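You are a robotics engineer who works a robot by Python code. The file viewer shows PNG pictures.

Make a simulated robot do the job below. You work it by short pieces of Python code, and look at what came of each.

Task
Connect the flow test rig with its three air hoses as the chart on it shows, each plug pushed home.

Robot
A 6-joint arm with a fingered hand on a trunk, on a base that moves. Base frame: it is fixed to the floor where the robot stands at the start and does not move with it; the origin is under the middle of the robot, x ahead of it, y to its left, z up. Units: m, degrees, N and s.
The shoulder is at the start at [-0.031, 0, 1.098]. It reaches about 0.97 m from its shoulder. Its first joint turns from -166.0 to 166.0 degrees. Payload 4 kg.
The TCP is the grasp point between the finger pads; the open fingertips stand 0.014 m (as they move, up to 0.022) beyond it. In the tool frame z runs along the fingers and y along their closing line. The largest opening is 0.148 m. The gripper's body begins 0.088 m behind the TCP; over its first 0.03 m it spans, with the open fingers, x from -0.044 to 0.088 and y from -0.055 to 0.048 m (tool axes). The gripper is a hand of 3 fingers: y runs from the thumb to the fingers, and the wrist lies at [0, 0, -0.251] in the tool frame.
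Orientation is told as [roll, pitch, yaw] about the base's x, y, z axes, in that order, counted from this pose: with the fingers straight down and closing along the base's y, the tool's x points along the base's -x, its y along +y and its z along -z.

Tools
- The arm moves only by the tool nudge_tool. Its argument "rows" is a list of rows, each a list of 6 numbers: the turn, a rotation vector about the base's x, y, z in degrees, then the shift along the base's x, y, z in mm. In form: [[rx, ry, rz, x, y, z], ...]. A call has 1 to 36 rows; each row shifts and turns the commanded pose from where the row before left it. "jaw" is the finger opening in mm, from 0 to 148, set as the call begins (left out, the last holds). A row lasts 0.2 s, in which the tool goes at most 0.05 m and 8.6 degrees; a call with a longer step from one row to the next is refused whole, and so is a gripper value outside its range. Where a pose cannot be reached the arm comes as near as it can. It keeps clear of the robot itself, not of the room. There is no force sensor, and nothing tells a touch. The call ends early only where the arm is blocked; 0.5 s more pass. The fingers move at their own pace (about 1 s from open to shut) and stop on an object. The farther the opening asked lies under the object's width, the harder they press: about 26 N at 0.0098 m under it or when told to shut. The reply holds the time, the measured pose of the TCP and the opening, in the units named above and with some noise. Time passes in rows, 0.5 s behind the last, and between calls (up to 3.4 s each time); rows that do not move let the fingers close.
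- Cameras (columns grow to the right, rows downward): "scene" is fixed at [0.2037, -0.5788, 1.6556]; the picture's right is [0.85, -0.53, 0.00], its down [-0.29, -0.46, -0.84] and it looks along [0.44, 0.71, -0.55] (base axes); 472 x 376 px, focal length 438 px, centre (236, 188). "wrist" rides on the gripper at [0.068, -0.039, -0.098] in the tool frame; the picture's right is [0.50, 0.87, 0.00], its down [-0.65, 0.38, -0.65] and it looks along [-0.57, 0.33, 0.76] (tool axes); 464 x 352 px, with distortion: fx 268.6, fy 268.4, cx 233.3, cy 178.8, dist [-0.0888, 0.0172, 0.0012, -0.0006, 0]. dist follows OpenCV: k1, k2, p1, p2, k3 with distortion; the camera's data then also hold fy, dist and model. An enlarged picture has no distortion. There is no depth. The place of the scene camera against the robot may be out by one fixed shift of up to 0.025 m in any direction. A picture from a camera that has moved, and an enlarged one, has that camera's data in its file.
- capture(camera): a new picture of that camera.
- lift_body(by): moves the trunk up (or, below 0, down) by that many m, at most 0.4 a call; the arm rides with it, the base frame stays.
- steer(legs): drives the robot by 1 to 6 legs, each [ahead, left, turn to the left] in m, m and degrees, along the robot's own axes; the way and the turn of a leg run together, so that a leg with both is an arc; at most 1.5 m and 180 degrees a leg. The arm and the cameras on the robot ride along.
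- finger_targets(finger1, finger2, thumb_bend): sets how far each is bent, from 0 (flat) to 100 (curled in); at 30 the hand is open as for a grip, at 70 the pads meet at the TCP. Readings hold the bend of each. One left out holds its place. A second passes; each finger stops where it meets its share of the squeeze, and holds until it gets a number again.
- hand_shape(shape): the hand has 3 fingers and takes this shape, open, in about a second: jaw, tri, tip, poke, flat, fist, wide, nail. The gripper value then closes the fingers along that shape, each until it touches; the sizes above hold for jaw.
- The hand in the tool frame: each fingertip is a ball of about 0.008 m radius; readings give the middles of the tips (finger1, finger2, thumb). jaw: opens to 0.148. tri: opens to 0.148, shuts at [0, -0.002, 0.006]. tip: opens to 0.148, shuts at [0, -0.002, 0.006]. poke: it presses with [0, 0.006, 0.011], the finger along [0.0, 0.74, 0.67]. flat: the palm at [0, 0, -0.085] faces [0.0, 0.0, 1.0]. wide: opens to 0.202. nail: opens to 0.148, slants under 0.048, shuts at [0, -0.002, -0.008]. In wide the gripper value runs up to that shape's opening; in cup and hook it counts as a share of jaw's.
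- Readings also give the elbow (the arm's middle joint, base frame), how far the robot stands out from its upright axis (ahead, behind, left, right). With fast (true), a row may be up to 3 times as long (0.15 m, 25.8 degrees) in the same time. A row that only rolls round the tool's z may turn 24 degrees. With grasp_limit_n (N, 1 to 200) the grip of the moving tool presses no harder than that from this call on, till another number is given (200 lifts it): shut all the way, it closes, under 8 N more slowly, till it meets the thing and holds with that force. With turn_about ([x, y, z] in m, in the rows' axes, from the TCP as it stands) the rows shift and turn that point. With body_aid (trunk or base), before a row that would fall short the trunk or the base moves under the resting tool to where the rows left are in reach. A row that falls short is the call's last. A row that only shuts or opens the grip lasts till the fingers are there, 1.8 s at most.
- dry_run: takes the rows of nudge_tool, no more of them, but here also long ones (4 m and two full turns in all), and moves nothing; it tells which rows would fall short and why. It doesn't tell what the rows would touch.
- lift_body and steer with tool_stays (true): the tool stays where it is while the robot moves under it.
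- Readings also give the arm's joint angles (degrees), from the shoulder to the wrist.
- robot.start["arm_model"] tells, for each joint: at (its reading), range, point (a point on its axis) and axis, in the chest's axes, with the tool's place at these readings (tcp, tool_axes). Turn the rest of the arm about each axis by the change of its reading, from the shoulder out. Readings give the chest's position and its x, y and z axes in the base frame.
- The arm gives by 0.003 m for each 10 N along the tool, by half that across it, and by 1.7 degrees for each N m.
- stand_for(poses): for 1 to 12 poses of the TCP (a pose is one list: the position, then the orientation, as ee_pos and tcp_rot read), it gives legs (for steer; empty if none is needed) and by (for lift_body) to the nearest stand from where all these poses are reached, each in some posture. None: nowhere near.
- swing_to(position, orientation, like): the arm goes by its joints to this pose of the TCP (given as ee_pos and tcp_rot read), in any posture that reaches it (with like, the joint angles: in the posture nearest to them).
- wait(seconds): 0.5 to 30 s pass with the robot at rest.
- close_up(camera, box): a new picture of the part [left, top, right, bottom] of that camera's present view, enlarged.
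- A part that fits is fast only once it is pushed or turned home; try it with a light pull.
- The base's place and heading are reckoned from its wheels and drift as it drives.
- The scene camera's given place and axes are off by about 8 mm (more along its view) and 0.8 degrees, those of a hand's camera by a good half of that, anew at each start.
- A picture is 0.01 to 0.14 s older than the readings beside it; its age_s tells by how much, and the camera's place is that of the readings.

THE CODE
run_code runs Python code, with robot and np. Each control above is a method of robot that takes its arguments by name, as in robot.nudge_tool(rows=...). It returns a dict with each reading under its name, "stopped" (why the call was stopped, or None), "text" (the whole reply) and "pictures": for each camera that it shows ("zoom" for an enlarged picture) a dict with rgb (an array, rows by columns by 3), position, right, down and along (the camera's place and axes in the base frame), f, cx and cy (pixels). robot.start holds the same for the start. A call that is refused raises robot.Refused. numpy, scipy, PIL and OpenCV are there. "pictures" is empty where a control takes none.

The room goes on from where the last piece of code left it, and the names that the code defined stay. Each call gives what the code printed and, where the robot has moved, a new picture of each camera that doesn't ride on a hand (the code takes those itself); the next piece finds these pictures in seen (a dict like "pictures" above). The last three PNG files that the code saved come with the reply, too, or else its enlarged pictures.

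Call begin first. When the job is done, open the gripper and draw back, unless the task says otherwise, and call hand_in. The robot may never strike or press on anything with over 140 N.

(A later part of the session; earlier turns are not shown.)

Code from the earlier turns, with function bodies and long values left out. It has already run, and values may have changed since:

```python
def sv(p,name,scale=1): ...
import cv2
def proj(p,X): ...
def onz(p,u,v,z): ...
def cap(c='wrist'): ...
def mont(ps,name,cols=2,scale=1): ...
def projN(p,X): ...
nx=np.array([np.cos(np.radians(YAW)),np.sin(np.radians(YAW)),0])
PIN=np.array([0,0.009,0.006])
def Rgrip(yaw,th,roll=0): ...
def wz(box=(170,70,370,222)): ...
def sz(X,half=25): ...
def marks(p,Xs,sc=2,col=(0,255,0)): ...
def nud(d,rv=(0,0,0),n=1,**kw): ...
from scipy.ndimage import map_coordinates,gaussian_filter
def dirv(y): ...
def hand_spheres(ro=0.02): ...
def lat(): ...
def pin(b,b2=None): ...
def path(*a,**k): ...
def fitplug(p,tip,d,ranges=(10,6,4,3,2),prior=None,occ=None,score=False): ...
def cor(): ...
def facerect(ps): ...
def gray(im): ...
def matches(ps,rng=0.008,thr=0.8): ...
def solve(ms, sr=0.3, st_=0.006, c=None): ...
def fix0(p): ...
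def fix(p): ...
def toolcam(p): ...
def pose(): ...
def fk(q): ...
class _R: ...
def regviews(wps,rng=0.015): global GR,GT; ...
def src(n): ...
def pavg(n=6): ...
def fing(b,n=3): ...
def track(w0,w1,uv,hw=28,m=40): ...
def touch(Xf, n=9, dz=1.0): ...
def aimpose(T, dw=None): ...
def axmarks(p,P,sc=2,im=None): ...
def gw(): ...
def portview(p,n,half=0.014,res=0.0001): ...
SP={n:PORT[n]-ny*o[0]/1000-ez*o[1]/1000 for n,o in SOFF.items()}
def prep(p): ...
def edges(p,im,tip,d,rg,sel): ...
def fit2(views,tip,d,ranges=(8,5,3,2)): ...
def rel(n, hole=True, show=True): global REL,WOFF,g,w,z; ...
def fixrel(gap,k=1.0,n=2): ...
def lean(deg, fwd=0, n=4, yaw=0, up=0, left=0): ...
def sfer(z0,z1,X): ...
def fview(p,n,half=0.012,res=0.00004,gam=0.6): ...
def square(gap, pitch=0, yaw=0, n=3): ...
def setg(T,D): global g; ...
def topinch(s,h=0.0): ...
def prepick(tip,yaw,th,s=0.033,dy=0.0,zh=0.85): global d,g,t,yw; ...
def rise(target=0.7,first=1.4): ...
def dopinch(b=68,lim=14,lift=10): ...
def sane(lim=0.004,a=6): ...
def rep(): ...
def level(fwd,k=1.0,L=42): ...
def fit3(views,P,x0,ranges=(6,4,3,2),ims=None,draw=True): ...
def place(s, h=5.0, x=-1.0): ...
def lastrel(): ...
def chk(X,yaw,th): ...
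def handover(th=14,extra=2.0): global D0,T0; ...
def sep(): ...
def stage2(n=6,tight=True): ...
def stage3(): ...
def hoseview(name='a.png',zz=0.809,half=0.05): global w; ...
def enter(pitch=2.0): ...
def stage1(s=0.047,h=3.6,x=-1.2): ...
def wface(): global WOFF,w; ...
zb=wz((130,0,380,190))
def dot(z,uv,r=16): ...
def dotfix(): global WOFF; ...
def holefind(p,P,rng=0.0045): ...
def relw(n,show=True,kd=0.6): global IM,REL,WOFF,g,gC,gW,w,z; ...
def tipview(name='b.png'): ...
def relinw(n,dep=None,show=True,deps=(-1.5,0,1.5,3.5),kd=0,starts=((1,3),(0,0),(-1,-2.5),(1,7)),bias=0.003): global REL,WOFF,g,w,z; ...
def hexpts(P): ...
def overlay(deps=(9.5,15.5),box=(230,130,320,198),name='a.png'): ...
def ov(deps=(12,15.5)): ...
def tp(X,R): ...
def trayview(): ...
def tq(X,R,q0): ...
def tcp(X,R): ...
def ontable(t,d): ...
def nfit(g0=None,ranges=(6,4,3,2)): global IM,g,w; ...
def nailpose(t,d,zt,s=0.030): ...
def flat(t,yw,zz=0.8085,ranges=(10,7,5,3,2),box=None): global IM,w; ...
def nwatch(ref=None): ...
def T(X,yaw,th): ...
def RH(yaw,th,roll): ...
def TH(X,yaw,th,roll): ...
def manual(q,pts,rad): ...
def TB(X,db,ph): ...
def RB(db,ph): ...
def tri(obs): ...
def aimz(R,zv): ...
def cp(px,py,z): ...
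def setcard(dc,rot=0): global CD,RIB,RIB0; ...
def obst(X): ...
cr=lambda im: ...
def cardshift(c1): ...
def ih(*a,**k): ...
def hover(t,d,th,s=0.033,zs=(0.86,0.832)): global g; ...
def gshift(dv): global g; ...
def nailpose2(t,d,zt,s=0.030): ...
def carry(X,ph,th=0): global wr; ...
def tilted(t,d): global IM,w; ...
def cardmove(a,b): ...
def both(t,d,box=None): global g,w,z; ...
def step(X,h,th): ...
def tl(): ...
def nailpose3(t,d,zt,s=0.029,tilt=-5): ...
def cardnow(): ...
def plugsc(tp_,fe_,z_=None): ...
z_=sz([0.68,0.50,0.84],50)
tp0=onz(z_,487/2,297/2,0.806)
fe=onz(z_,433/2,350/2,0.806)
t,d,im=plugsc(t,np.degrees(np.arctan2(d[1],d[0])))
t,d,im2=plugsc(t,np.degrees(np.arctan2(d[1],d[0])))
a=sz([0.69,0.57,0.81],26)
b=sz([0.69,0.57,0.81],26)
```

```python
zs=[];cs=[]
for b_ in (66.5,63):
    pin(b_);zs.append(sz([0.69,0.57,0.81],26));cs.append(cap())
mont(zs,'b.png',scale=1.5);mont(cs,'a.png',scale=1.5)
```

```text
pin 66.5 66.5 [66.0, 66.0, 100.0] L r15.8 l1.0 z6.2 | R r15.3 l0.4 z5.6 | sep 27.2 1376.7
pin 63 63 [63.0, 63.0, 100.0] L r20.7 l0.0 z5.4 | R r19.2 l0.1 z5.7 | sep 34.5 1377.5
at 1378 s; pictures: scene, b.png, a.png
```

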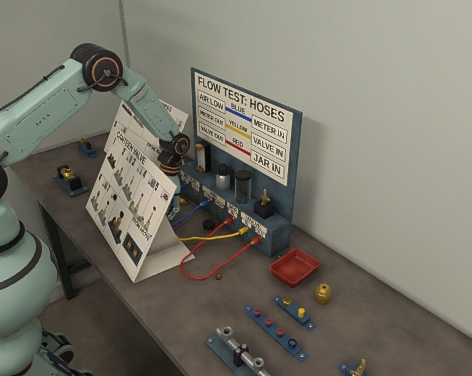

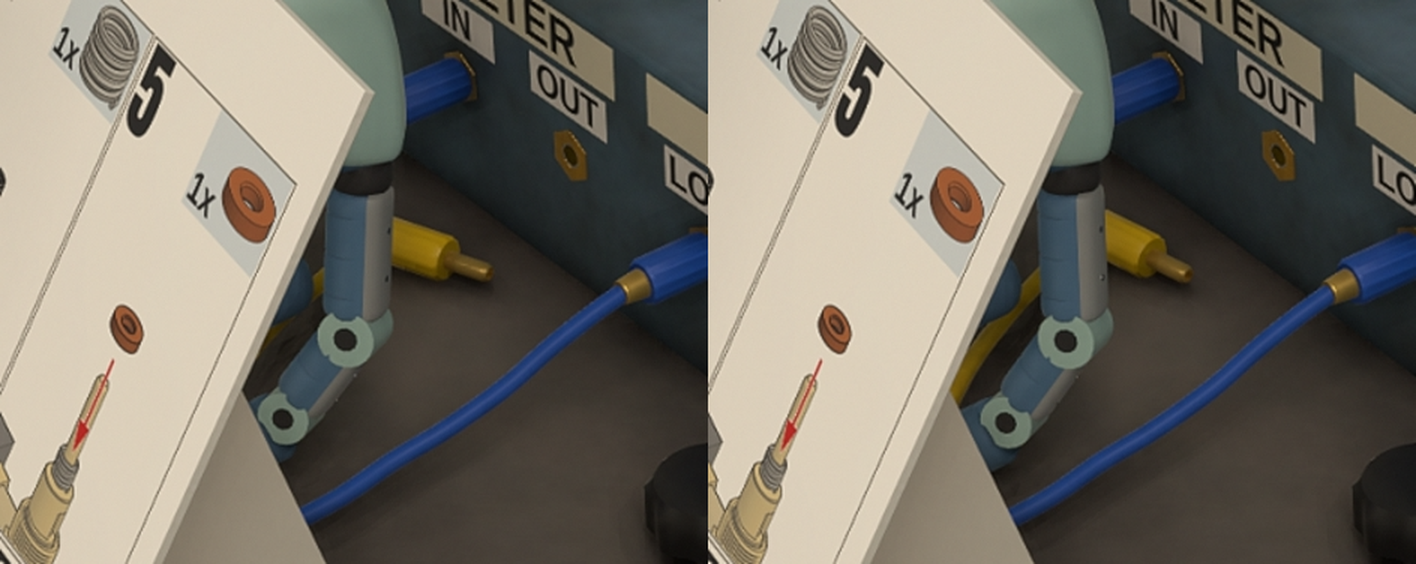

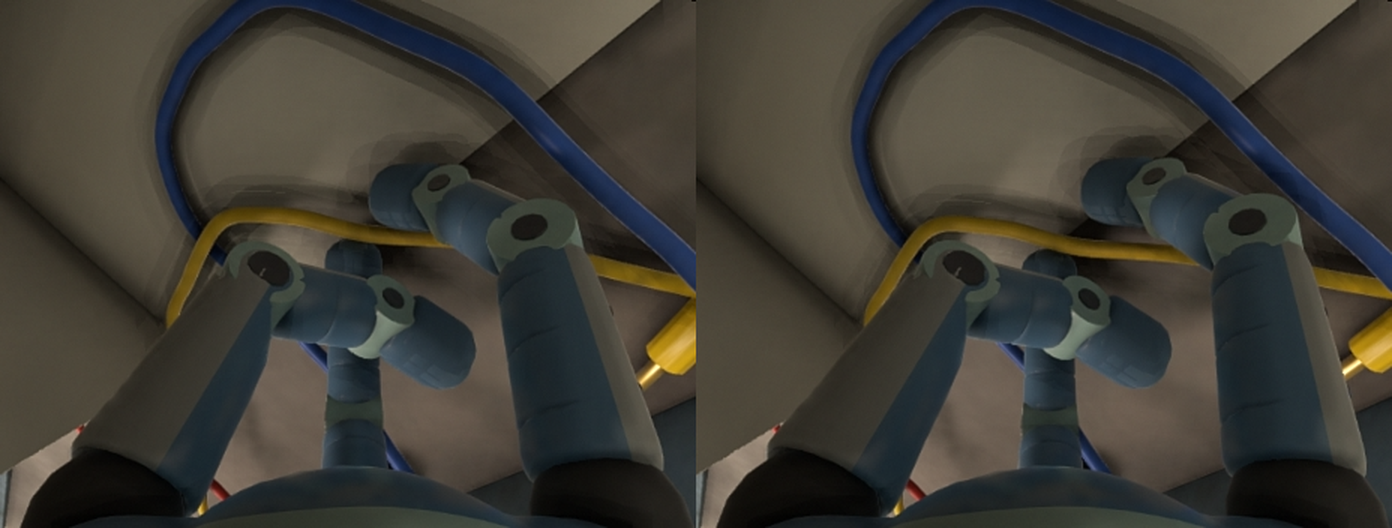

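```python
path([((0.625,0.528,0.85),Rgrip(14,-19)),((0.68,0.52,0.875),Rgrip(20,-3))],step=0.012)
a=fix(cap());sv(a,'a.png',2)
path([((0.69,0.42,0.885),Rgrip(25,0)),((0.69,0.36,0.885),Rgrip(60,0)),((0.68,0.34,0.885),Rgrip(135,0))],step=0.015)
b=fix(cap());sv(b,'b.png',2);zb=sz([0.68,0.42,0.84],55);sv(zb,'c.png',2)
```

```text
rows 9 q end [  2.  42.  97.  -0.  39. -11.]  {'card': (29, 'cam'), 'rib': (20, 'cam'), 'table': (20, 'tip')}
pinch [0.6804 0.522  0.8747] yaw 20.2 j [1.8, 42.3, 0.0, 96.9, -0.5, 38.6, -11.4] t 1379.8
rows 26 q end [  22.   42.   95.    3.   38. -149.]  {'card': (10, 'cam'), 'rib': (-1, 'cam')}
NOT RUN
Traceback (most recent call last):
  File "code392", line 3, in <module>
    path([((0.69,0.42,0.885),Rgrip(25,0)),((0.69,0.36,0.885),Rgrip(60,0)),((0.68,0.34,0.885),Rgrip(135,0))],step=0.015)
    ~~~~^^^^^^^^^^^^^^^^^^^^^^^^^^^^^^^^^^^^^^^^^^^^^^^^^^^^^^^^^^^^^^^^^^^^^^^^^^^^^^^^^^^^^^^^^^^^^^^^^^^^^^^^^^^^^^^
  File "code64", line 4, in path
    if r is None: raise RuntimeError('path refused by my check')
                  ^^^^^^^^^^^^^^^^^^^^^^^^^^^^^^^^^^^^^^^^^^^^^^
RuntimeError: path refused by my check
at 1380 s; pictures: scene, a.png
```

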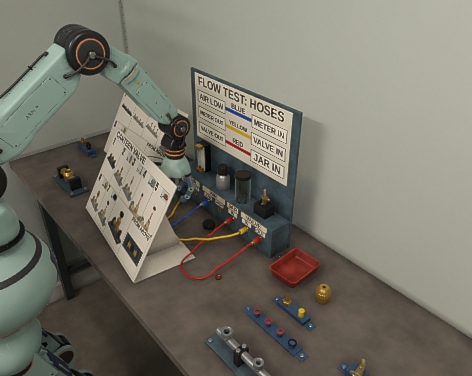

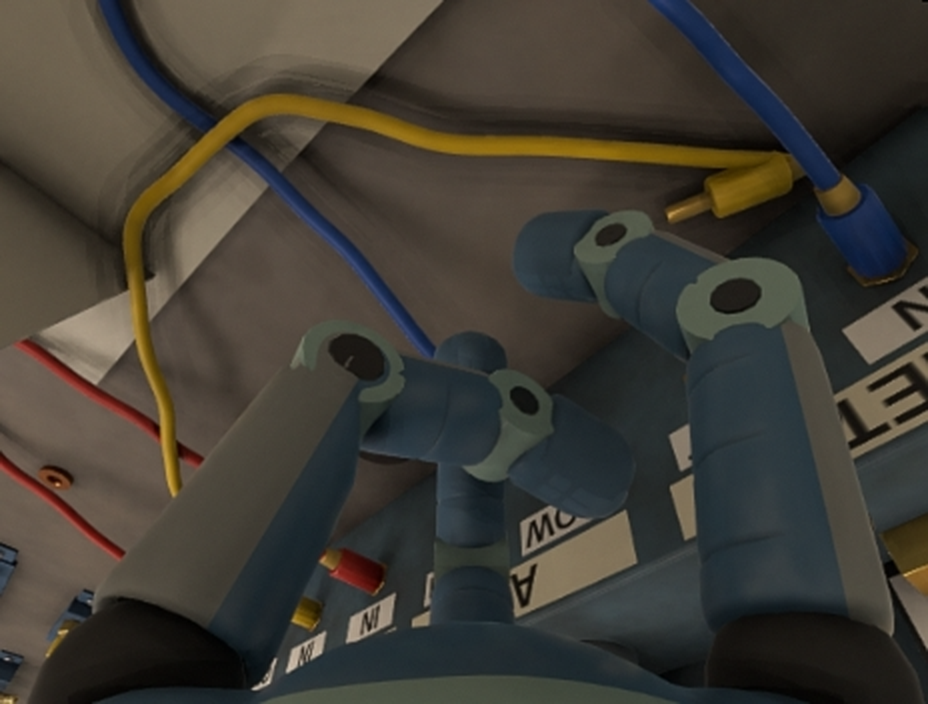

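```python
path([((0.705,0.42,0.885),Rgrip(15,0)),((0.705,0.31,0.885),Rgrip(20,0)),((0.705,0.30,0.885),Rgrip(100,0)),((0.675,0.335,0.885),Rgrip(138,0))],step=0.015)
b=fix(cap());sv(b,'b.png',2);zb=sz([0.68,0.40,0.84],55);sv(zb,'c.png',2)
```

```text
rows 37 q end [  23.   42.   96.    4.   37. -153.]  {'card': (21, 'cam'), 'rib': (31, 'cam'), 'rigbox': (37, 'finger')}
pinch [0.6767 0.3347 0.8851] yaw -222.3 j [22.5, 42.5, 0.0, 94.9, 2.9, 38.6, -152.2] t 1388.1
at 1388 s; pictures: scene, b.png, c.png
```

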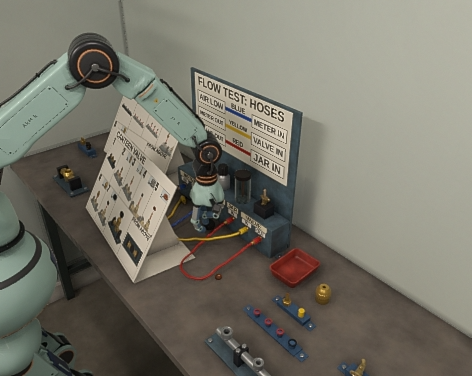

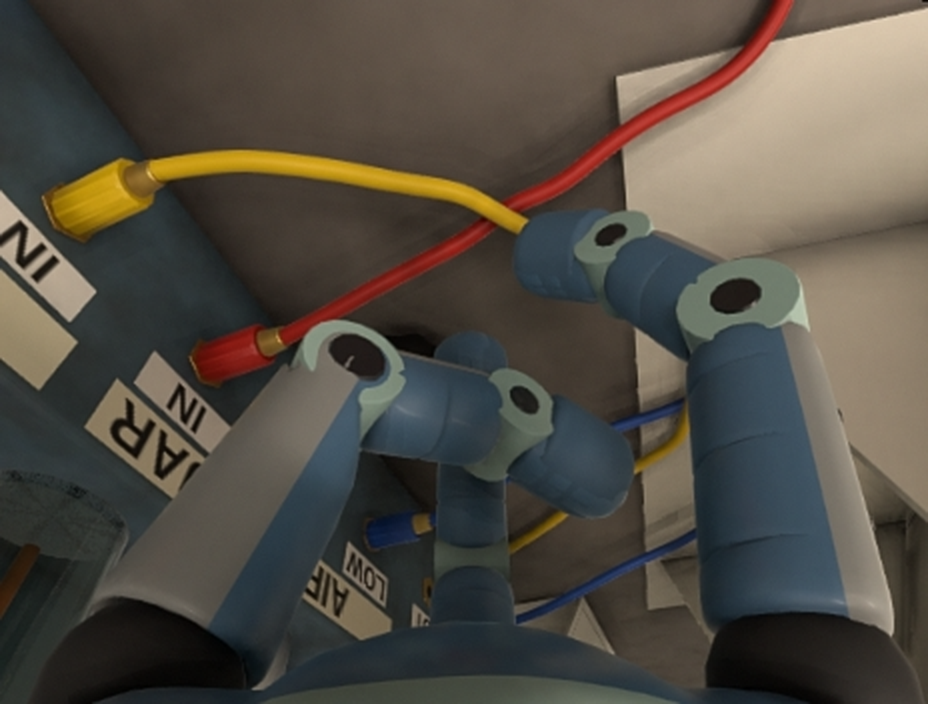

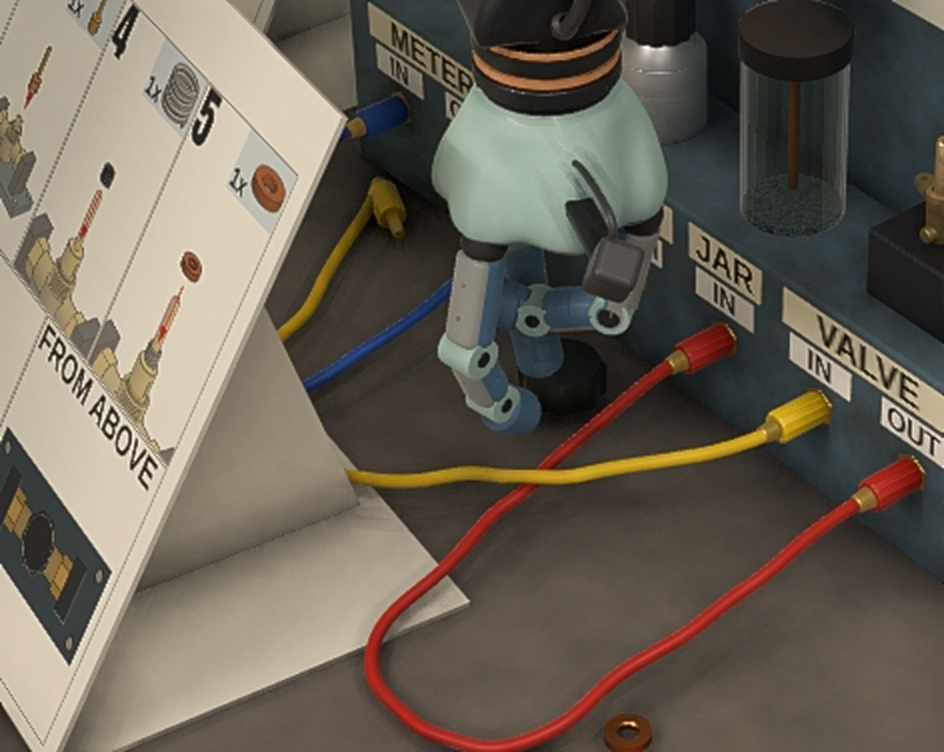

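```python
def ymask(p):
    im=np.asarray(p['rgb']).astype(float);return gaussian_filter(((im[...,1]-im[...,2])/(im.sum(-1)+10)>0.17)*(im[...,1]>0.55*im[...,0])*1.0,1.0)
def hose3(pw,ps,uvs):
    M=ymask(ps);out=[]
    for u,v in uvs:
        zs=np.arange(0.80,0.865,0.0005);X=np.array([onz(pw,u/2,v/2,z_) for z_ in zs]);uu,vv=projN(ps,X);m=map_coordinates(M,[vv,uu],order=1)
        zc=(zs*m**2).sum()/(m**2).sum();out.append(onz(pw,u/2,v/2,zc));print((u,v),out[-1].round(4),round(m.max(),2))
    return out
H=hose3(b,zb,[(200,160),(280,160),(380,180),(450,191),(500,212),(520,225)])
a_=fix(a) if 0 else a
H2=hose3(a,zb,[(135,240),(139,290),(143,340),(160,390),(168,440),(173,485)])
```

```text
(200, 160) [0.7534 0.2906 0.8465] 1.0
(280, 160) [0.7322 0.2966 0.8447] 1.0
(380, 180) [0.708  0.3106 0.8395] 1.0
(450, 191) [0.6891 0.32   0.8359] 1.0
(500, 212) [0.6756 0.3319 0.8323] 1.0
(520, 225) [0.67   0.3391 0.8299] 1.0
(135, 240) [0.6074 0.4514 0.8589] 0.02
(139, 290) [0.6157 0.3947 0.8188] 0.99
(143, 340) [0.6295 0.3737 0.82  ] 1.0
(160, 390) [0.6484 0.3596 0.8251] 1.0
(168, 440) [0.6664 0.34   0.8307] 1.0
(173, 485) [0.6834 0.3204 0.8371] 1.0
at 1388 s; pictures: none, as the robot has not moved
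```

```python
path([((0.652,0.355,0.86),Rgrip(134,7)),((0.650,0.357,0.8255),Rgrip(134,7))],step=0.01)
pin(66.5);a=wz((150,70,350,222));sv(a,'a.png',2);sv(sz([0.65,0.36,0.83],20),'b.png',2)
```

```text
rows 9 q end [  23.   49.   95.   10.   37. -155.]  {'card': (35, 'wrist'), 'rib': (29, 'thumb'), 'table': (18, 'tip')}
pinch [0.6511 0.3552 0.8249] yaw -225.9 j [22.6, 49.1, 0.0, 95.1, 9.5, 37.5, -154.4] t 1390.4
pin 66.5 66.5 [66.0, 66.0, 99.0] L r14.7 l1.0 z5.5 | R r15.4 l0.0 z5.5 | sep 26.5 1391.3
at 1391 s; pictures: scene, a.png, b.png
```

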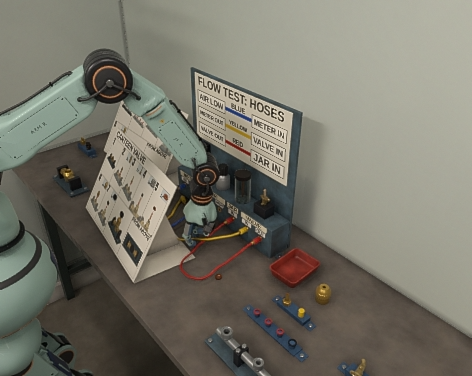

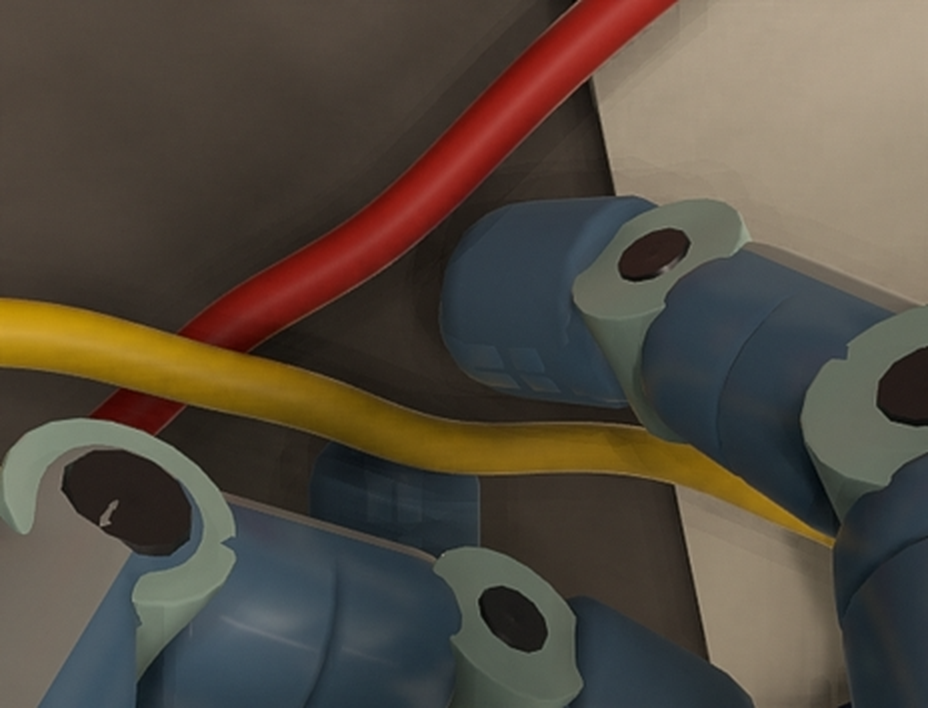

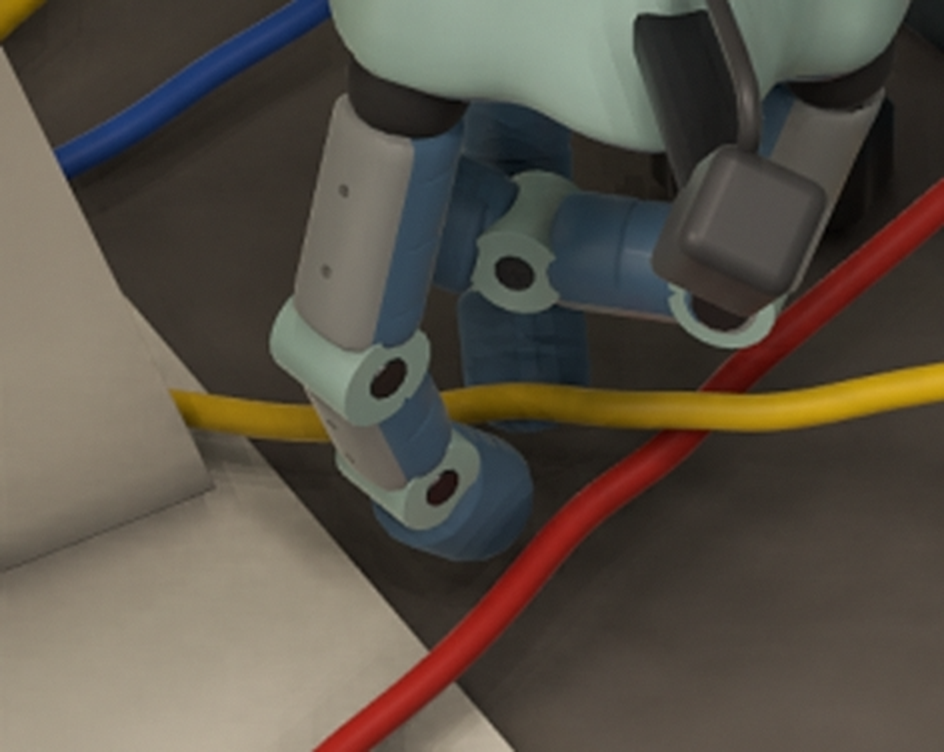

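```python
nud([0,0,1.0]);pin(71);zs=[]
for X,h in [((0.642,0.325,0.828),134),((0.64,0.295,0.828),134)]:
    path([(X,Rgrip(h,7))],step=0.006);zs.append(sz([0.67,0.42,0.83],62));cardnow();print(lat())
mont(zs,'b.png',scale=1.5);sv(cap(),'a.png',2)
```

```text
pin 71 71 [69.0, 69.0, 100.0] L r9.9 l1.7 z6.0 | R r10.2 l-1.3 z6.2 | sep 18.9 1393.1
rows 6 q end [  26.   49.   95.   10.   38. -158.]  {'card': (35, 'fore'), 'rib': (35, 'thumb'), 'table': (20, 'tip')}
pinch [0.6444 0.3273 0.8271] yaw -225.9 j [26.0, 48.9, 0.0, 95.3, 10.2, 37.7, -158.4] t 1394.8
card moved [array([-10.6,  -6.7]), array([-9.3, -4.2])]
L r9.9 l1.7 z6.0 | R r10.2 l-1.3 z6.2 | sep 18.9
rows 6 q end [  29.   50.   94.    9.   39. -161.]  {'card': (36, 'fore'), 'table': (20, 'tip')}
pinch [0.6405 0.2933 0.8294] yaw -226.2 j [29.4, 49.3, 0.0, 94.1, 9.4, 38.6, -160.6] t 1396.5
card moved [array([-10.6,  -6.6]), array([-9.3, -4.2])]
L r9.9 l1.7 z6.0 | R r10.2 l-1.3 z6.2 | sep 18.9
at 1396 s; pictures: scene, b.png, a.png
```

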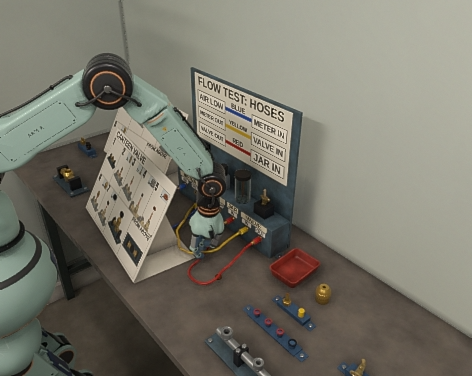

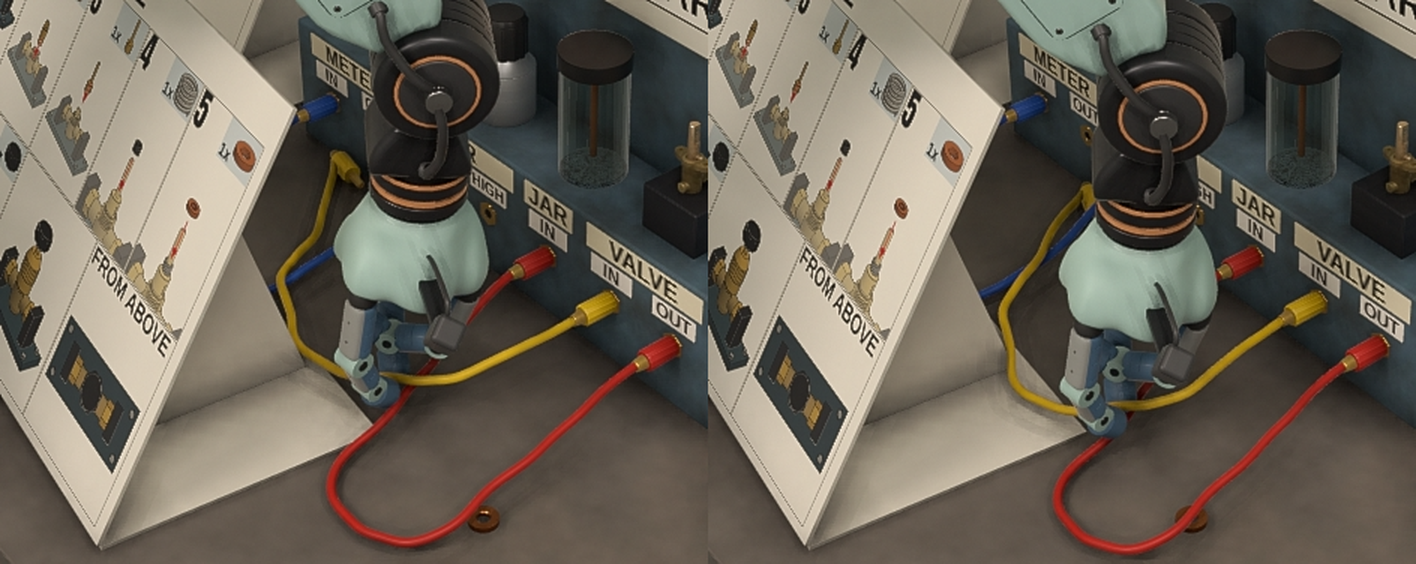

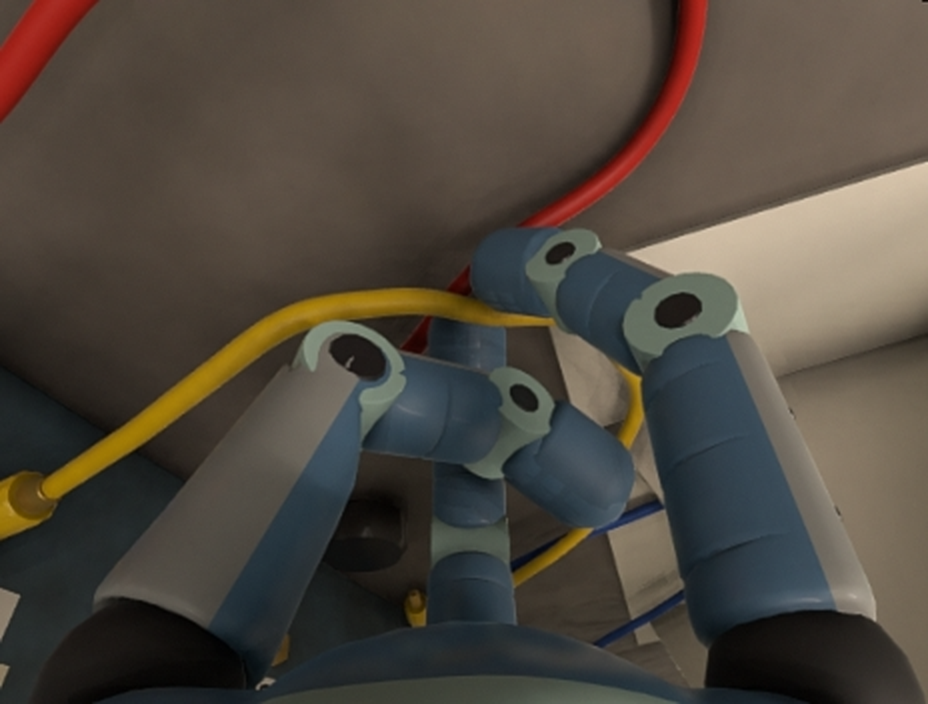

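```python
q=wz((170,250,340,352));sv(q,'a.png',2)
zw=sz([0.6457,0.2015,0.805],12);sv({'rgb':marks(zw,[[0.6457,0.2015,0.805]],2)},'b.png')
sv(sz([0.70,0.52,0.81],22),'c.png',2)
```

```text
Traceback (most recent call last):
  File "code397", line 2, in <module>
    zw=sz([0.6457,0.2015,0.805],12);sv({'rgb':marks(zw,[[0.6457,0.2015,0.805]],2)},'b.png')
                                              ~~~~~^^^^^^^^^^^^^^^^^^^^^^^^^^^^^^
  File "code23", line 41, in marks
    for X,r in Xs:
        ^^^
ValueError: too many values to unpack (expected 2)
at 1396 s; pictures: a.png
```

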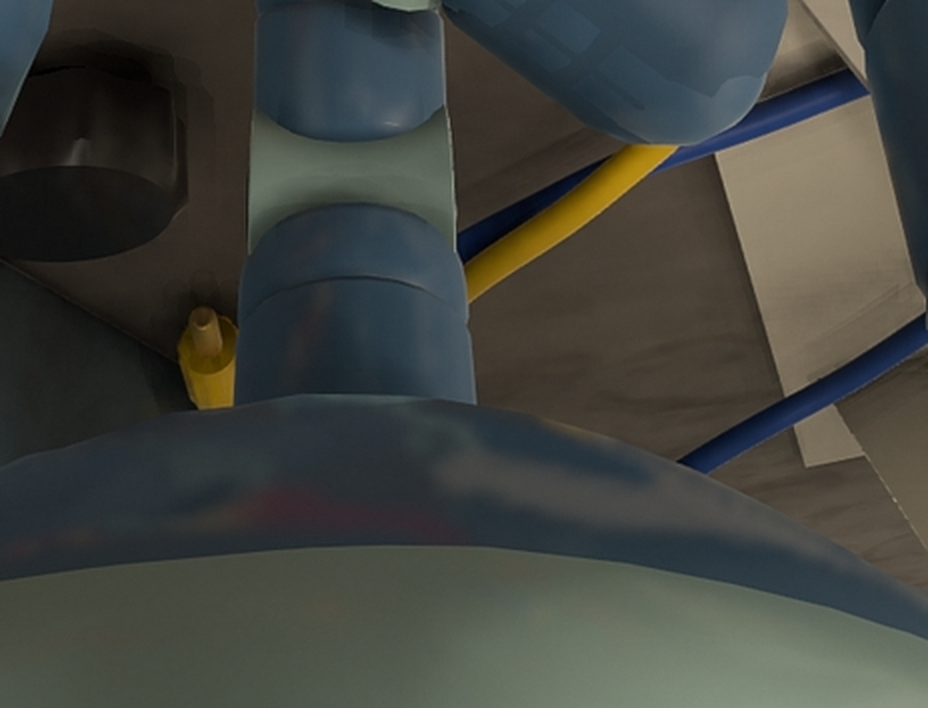

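```python
fing(63);path([((0.66,0.30,0.89),Rgrip(134,4))],step=0.012)
a=sz([0.67,0.42,0.83],62)
path([((0.70,0.29,0.89),Rgrip(90,0)),((0.705,0.31,0.89),Rgrip(20,0))],step=0.015)
zw=sz([0.6457,0.2015,0.805],12);im=marks(zw,[],2);u,v=proj(zw,[0.6457,0.2015,0.805]);cv2.drawMarker(im,(int(u*2),int(v*2)),(0,255,0));sv({'rgb':im},'b.png')
sv(a,'a.png',2);sv(sz([0.70,0.52,0.81],26),'c.png',2)
```

```text
pin 63 63 [63.0, 63.0, 100.0] L r20.0 l0.7 z6.1 | R r20.8 l1.3 z6.1 | sep 35.2 1397.8
rows 6 q end [  28.   43.   94.    7.   43. -156.]  {'table': (32, 'tip')}
pinch [0.6587 0.3018 0.8906] yaw -226.2 j [27.6, 42.7, 0.0, 94.0, 6.4, 42.7, -155.9] t 1399.5
rows 20 q end [ 25.  44.  91.   4.  40. -37.]  {'card': (17, 'cam'), 'rib': (36, 'cam')}
pinch [0.7046 0.3096 0.8884] yaw 20.3 j [24.1, 43.6, 0.0, 91.5, 1.4, 40.2, -35.1] t 1403.8
at 1404 s; pictures: scene, b.png, a.png, c.png
```

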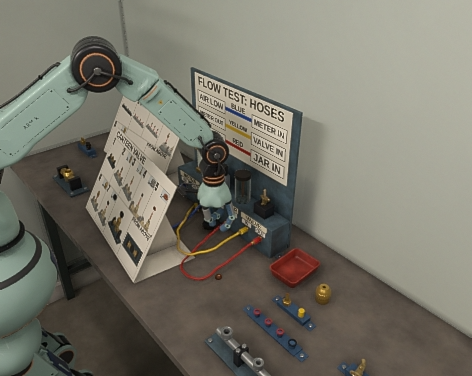

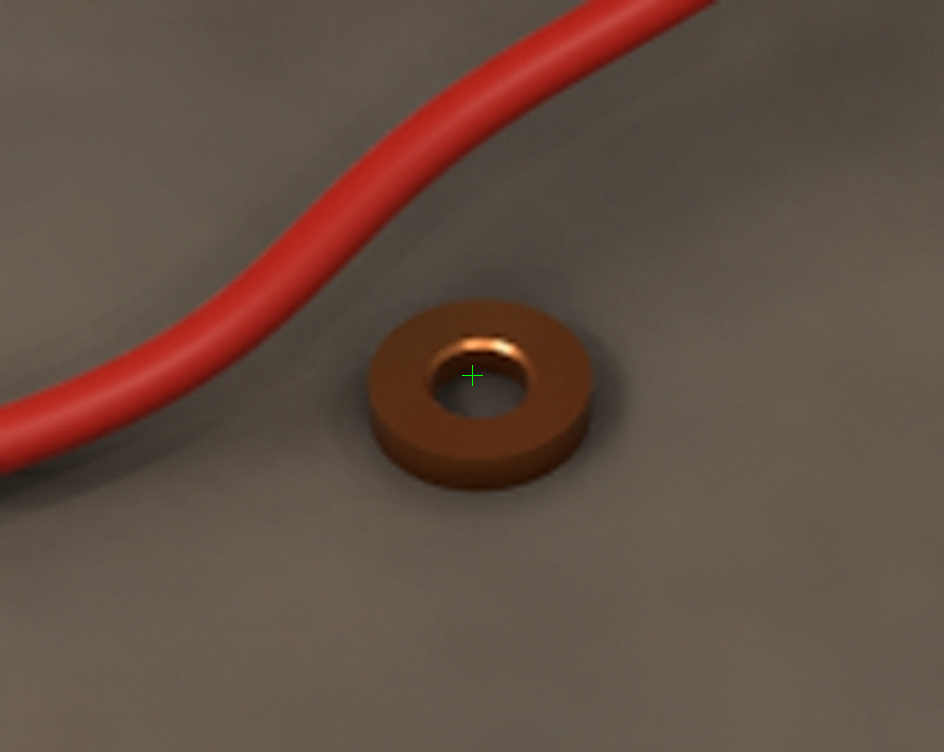

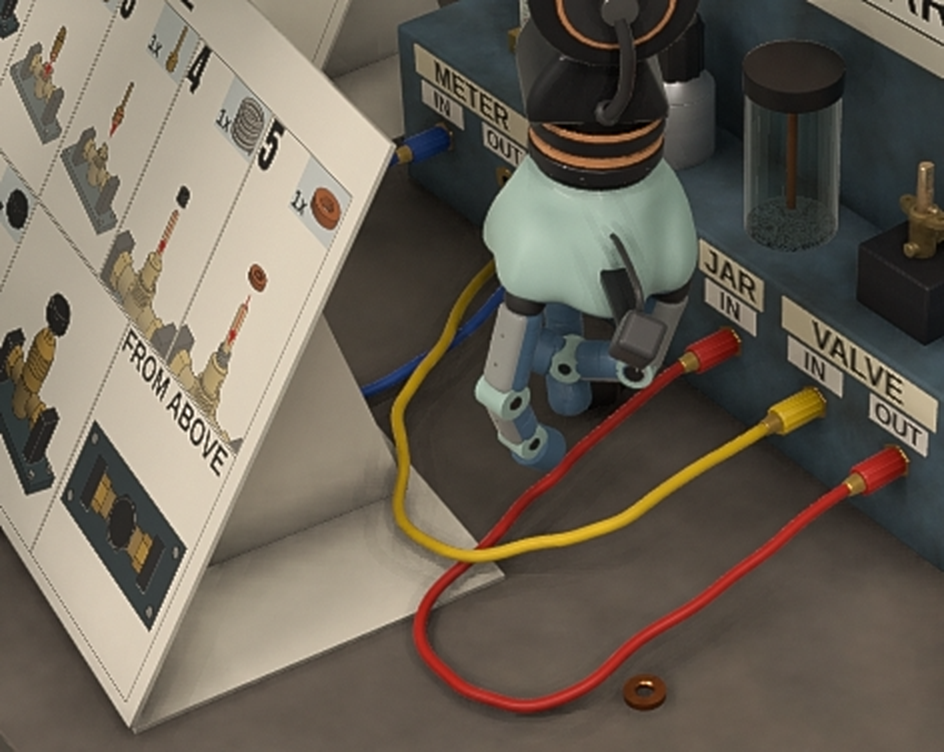

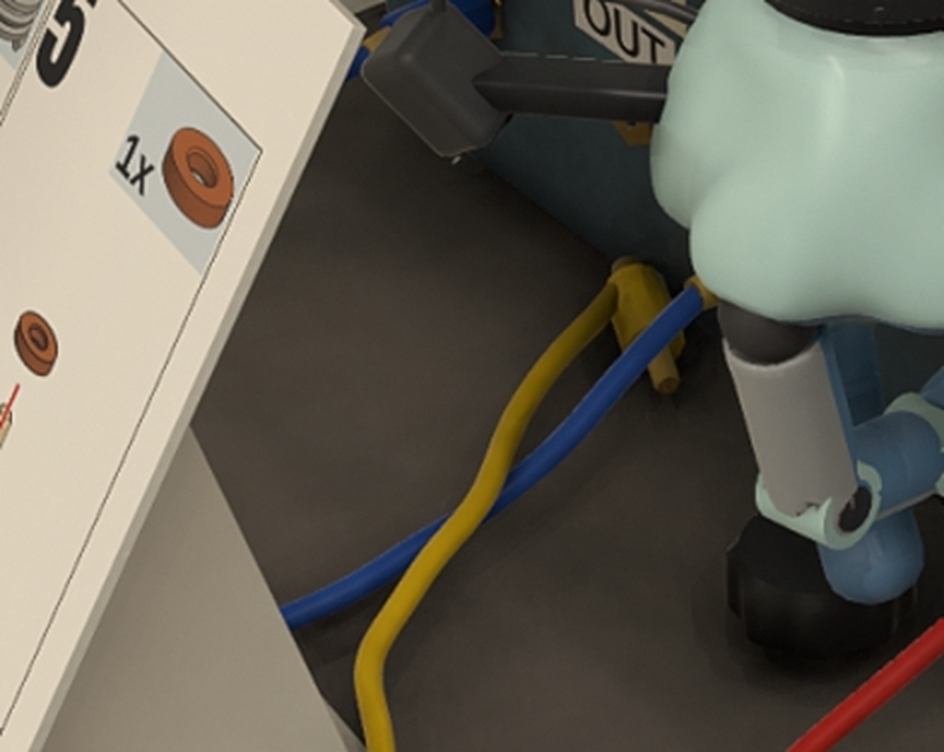

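```python
path([((0.70,0.42,0.89),Rgrip(15,0)),((0.69,0.49,0.885),Rgrip(30,0))],step=0.015)
b=fix(cap());sv(b,'b.png',2)
path([((0.69,0.49,0.885),Rgrip(55,0))],step=0.015)
b2=fix(cap());sv(b2,'a.png',2);zb=sz([0.69,0.47,0.82],32);sv(zb,'c.png',2)
```

```text
rows 13 q end [  6.  40.  98.   1.  36. -26.]  {'card': (25, 'cam'), 'rib': (30, 'cam'), 'rigbox': (39, 'finger')}
pinch [0.689  0.4906 0.8844] yaw 29.8 j [5.8, 40.3, 0.0, 98.9, 1.1, 35.6, -26.3] t 1406.8
rows 5 q end [  6.  41.  98.   1.  36. -52.]  {'card': (15, 'cam'), 'rigbox': (29, 'finger'), 'shelf': (39, 'finger')}
pinch [0.6891 0.4895 0.8836] yaw 54.9 j [6.3, 40.7, 0.0, 98.0, 1.5, 36.3, -52.2] t 1408.3
at 1408 s; pictures: scene, b.png, a.png, c.png
```

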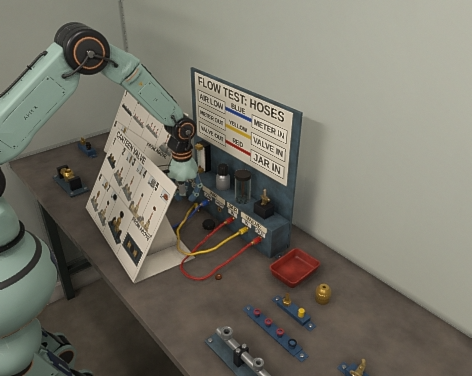

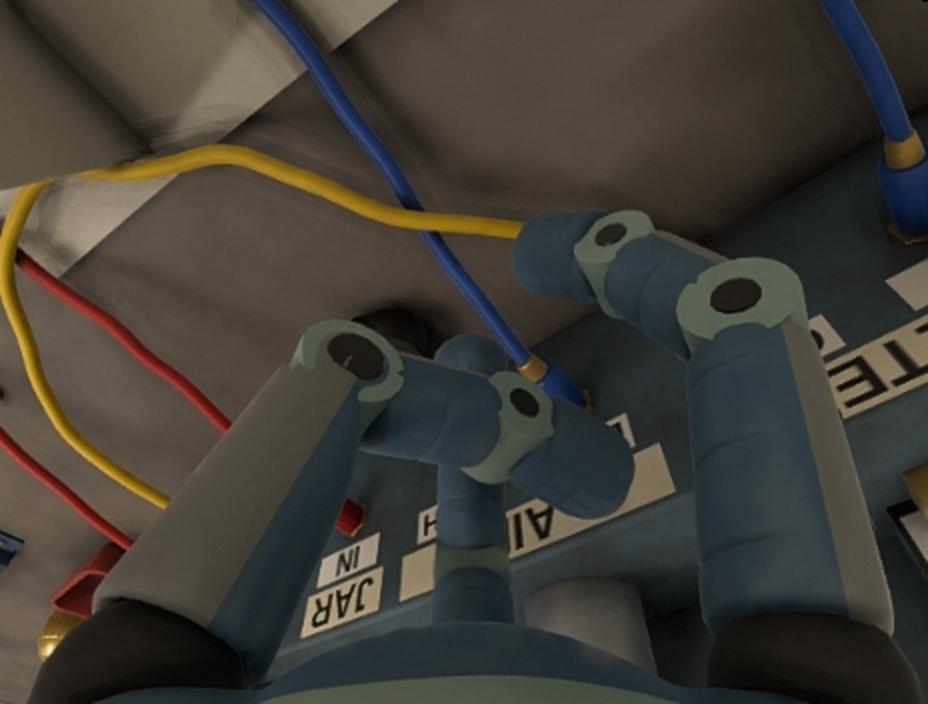

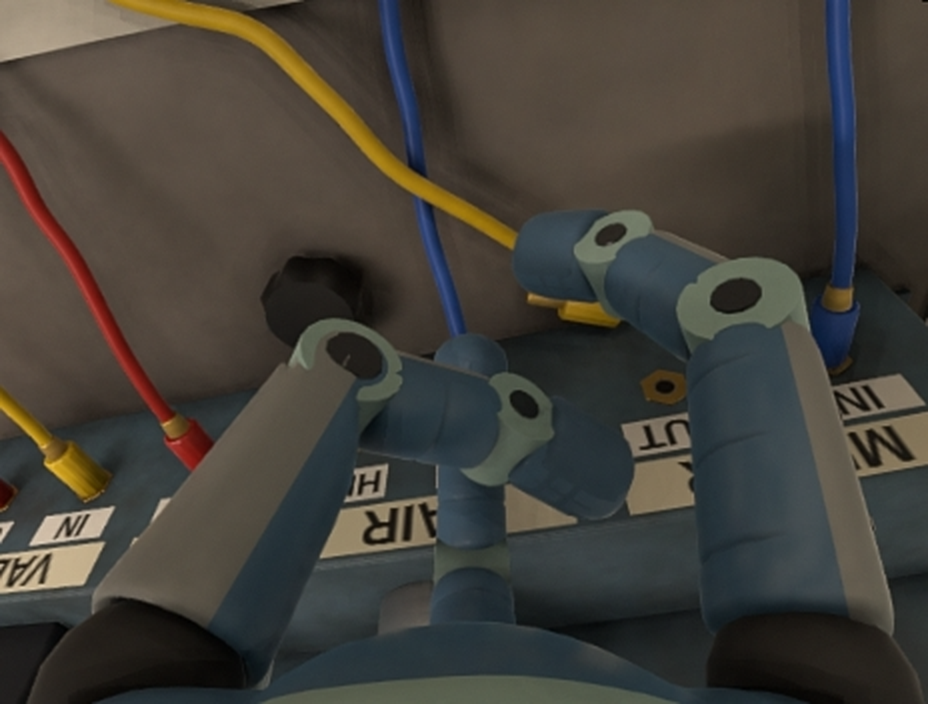

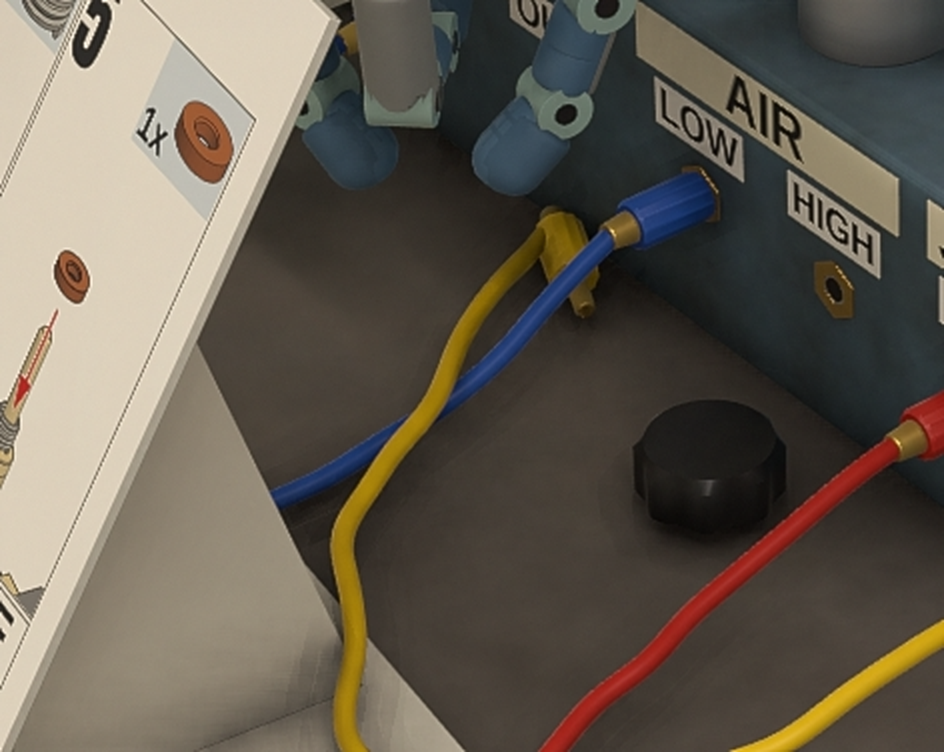

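```python
H=hose3(b2,zb,[(170,13),(240,28),(290,62),(340,112),(385,160),(420,188),(470,217),(510,238)])
print(onz(zb,550/2,212/2,0.807),onz(zb,584/2,310/2,0.805))
```

```text
(170, 13) [0.621  0.4029 0.8228] 1.0
(240, 28) [0.6282 0.4187 0.8152] 1.0
(290, 62) [0.6381 0.4332 0.8221] 1.0
(340, 112) [0.6535 0.445  0.8234] 1.0
(385, 160) [0.6692 0.4563 0.8249] 1.0
(420, 188) [0.6794 0.4661 0.8255] 1.0
(470, 217) [0.6919 0.4815 0.824 ] 1.0
(510, 238) [0.703  0.4949 0.8205] 1.0
[0.7528 0.5459 0.807 ] [0.7399 0.5002 0.805 ]
at 1408 s; pictures: none, as the robot has not moved
```

```python
def blueobs():
    O=[]
    for n,pts in [('AL',[(0.70,0.470,0.833),(0.67,0.467,0.817),(0.63,0.466,0.805)]),('MI',[(0.68,0.599,0.830),(0.65,0.594,0.813),(0.61,0.588,0.805)])]:
        P=SP[n]
        for s_ in np.arange(0,0.034,0.003):O.append(np.r_[P-s_*nx,0.0073 if s_<0.025 else 0.005,0])
        Q_=[P-0.034*nx]+[np.array(x) for x in pts]
        for a_,b_ in zip(Q_[:-1],Q_[1:]):
            for k in np.linspace(0,1,8):O.append(np.r_[a_+(b_-a_)*k,0.003,1])
    return np.array(O)
BO=blueobs()
def bclear(X,R,ro=0.021):
    p=np.array(X)-R@PIN;S=hand_spheres(ro);C=np.array([p+R@c for c,r,n in S]);r=np.array([r for c,r,n in S])
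    D=np.linalg.norm(C[:,None]-BO[None,:,:3],axis=2)-r[:,None]-BO[None,:,3]
    face=min(obst(c)['rigbox']-r_ for c,r_ in zip(C,r))
    return D[:,BO[:,4]==0].min(),D[:,BO[:,4]==1].min(),face
res_=[]
for k in (0,0.006,0.012,0.018):
    X=np.array([0.70,0.4915,0.8215])+k*np.array([0.68,0.71,-0.19])
    for h in (60,70,80):
        for th in (-10,0,6):
            for ro_ in (-8,0):
                c=bclear(X,Rgrip(h,th,ro_));res_.append((min(c),k,h,th,ro_,np.round(np.array(c)*1e3,1)))
for r_ in sorted(res_,key=lambda r:-r[0])[:10]:print(r_[1:])
print(Rgrip(70,0,-8)[:,2])
```

```text
(0, 80, -10, -8, array([ 7.3, 10.2, 10.1]))
(0.006, 80, 0, -8, array([ 7.2, 11.6,  8.4]))
(0.006, 80, 6, -8, array([ 5.7,  9.7, 10.1]))
(0.012, 80, 6, -8, array([ 8.8, 11.8,  5.4]))
(0.006, 80, -10, -8, array([ 9.9, 14.6,  5.4]))
(0, 80, 0, -8, array([ 5.1,  7.3, 13. ]))
(0.006, 70, -10, -8, array([4.4, 9.2, 4.2]))
(0, 80, -10, 0, array([ 7.6, 11.4,  4.1]))
(0, 80, 0, 0, array([3.7, 8.2, 6.6]))
(0.012, 80, 0, -8, array([10.5, 14.3,  3.7]))
[ 0.1308 -0.0476 -0.9903]
at 1408 s; pictures: none, as the robot has not moved
```

```python
R=Rgrip(78,0,-8)
path([((0.697,0.496,0.865),R),((0.703,0.496,0.835),R),((0.704,0.496,0.8205),R)],step=0.008,astep=4)
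a=sz([0.71,0.50,0.83],20);pin(66);b=sz([0.71,0.50,0.83],20)
mont([a,b],'b.png',scale=1.5);sv(wz((150,70,350,222)),'a.png',2)
```

```text
rows 13 q end [  5.  47. 100.  -6.  20. -67.]  {'card': (17, 'cam'), 'rigbox': (9, 'finger'), 'shelf': (27, 'finger'), 'table': (11, 'tip')}
pinch [0.7027 0.4959 0.8216] yaw 78.2 j [4.6, 47.0, 0.0, 100.1, -5.2, 20.4, -67.6] t 1411.3
pin 66 66 [66.0, 66.0, 100.0] L r15.2 l-0.2 z5.5 | R r15.0 l0.6 z5.6 | sep 25.8 1412.1
at 1412 s; pictures: scene, b.png, a.png
```

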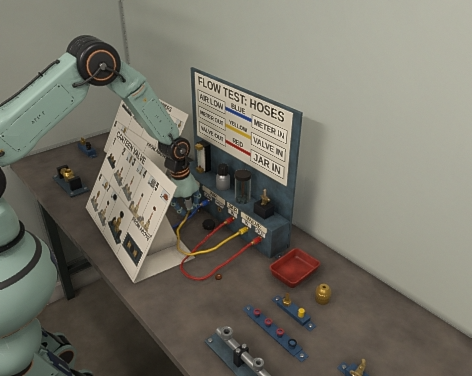

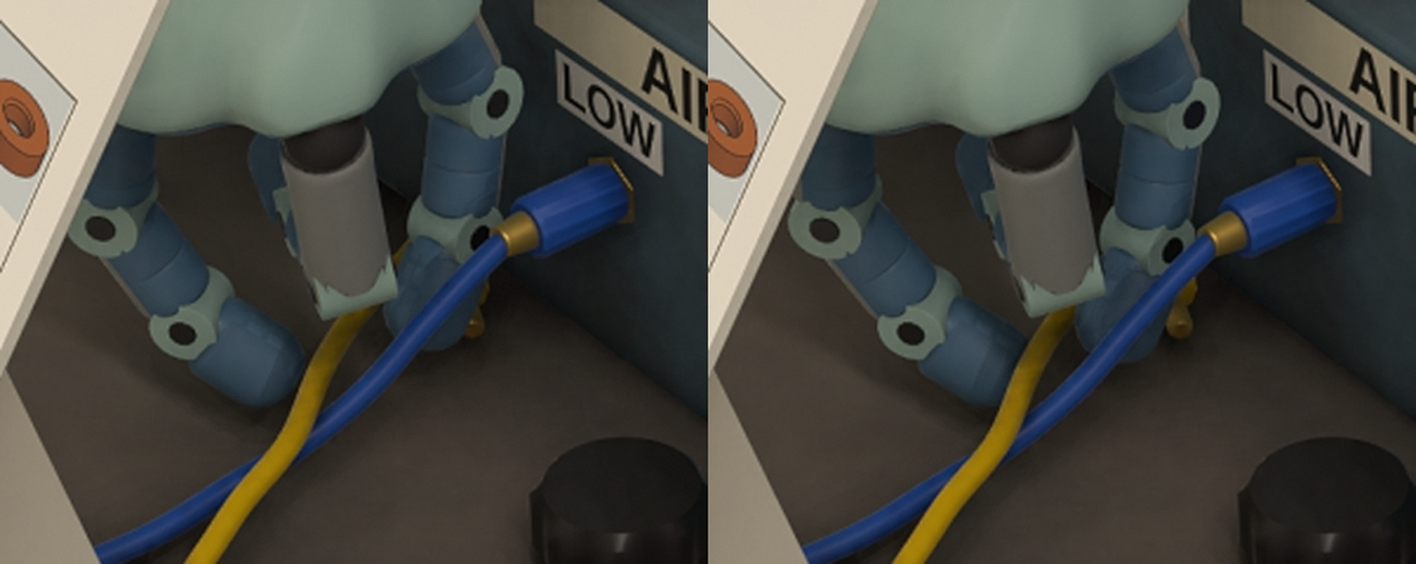

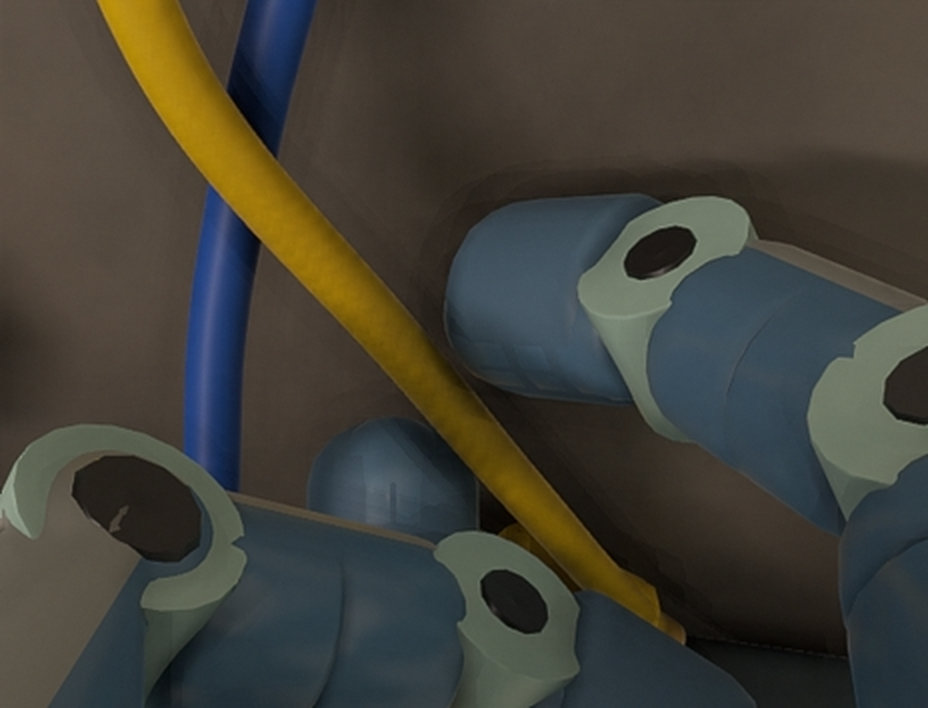

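```python
pin(71);zs=[sz([0.70,0.53,0.82],30)]
path([((0.685,0.508,0.82),Rgrip(76,0,-3))],step=0.005,astep=3);zs.append(sz([0.70,0.53,0.82],30))
path([((0.664,0.515,0.818),Rgrip(74,-4,3))],step=0.005,astep=3);zs.append(sz([0.70,0.53,0.82],30));cardnow();print(lat())
mont(zs,'b.png',cols=3,scale=1.2);sv(cap(),'a.png',2)
```

```text
pin 71 71 [69.0, 68.0, 100.0] L r9.9 l2.3 z6.6 | R r11.3 l-0.2 z5.9 | sep 19.8 1413.1
rows 5 q end [  4.  47.  99.  -1.  25. -68.]  {'card': (37, 'fore'), 'rigbox': (17, 'finger'), 'shelf': (35, 'finger'), 'table': (12, 'tip')}
pinch [0.6849 0.509  0.8194] yaw 76.1 j [3.7, 47.3, 0.0, 99.3, -1.8, 25.5, -67.8] t 1414.5
rows 5 q end [  2.  49.  97.  -4.  34. -63.]  {'card': (34, 'cam'), 'rigbox': (30, 'finger'), 'table': (10, 'tip')}
pinch [0.6649 0.5134 0.8183] yaw 73.9 j [2.2, 48.4, 0.0, 96.6, -3.8, 34.3, -62.7] t 1416.0
card moved [array([-10.6,  -6.6]), array([-9.3, -4.3])]
L r9.4 l1.4 z6.3 | R r10.3 l-0.8 z5.8 | sep 18.1
at 1416 s; pictures: scene, b.png, a.png
```

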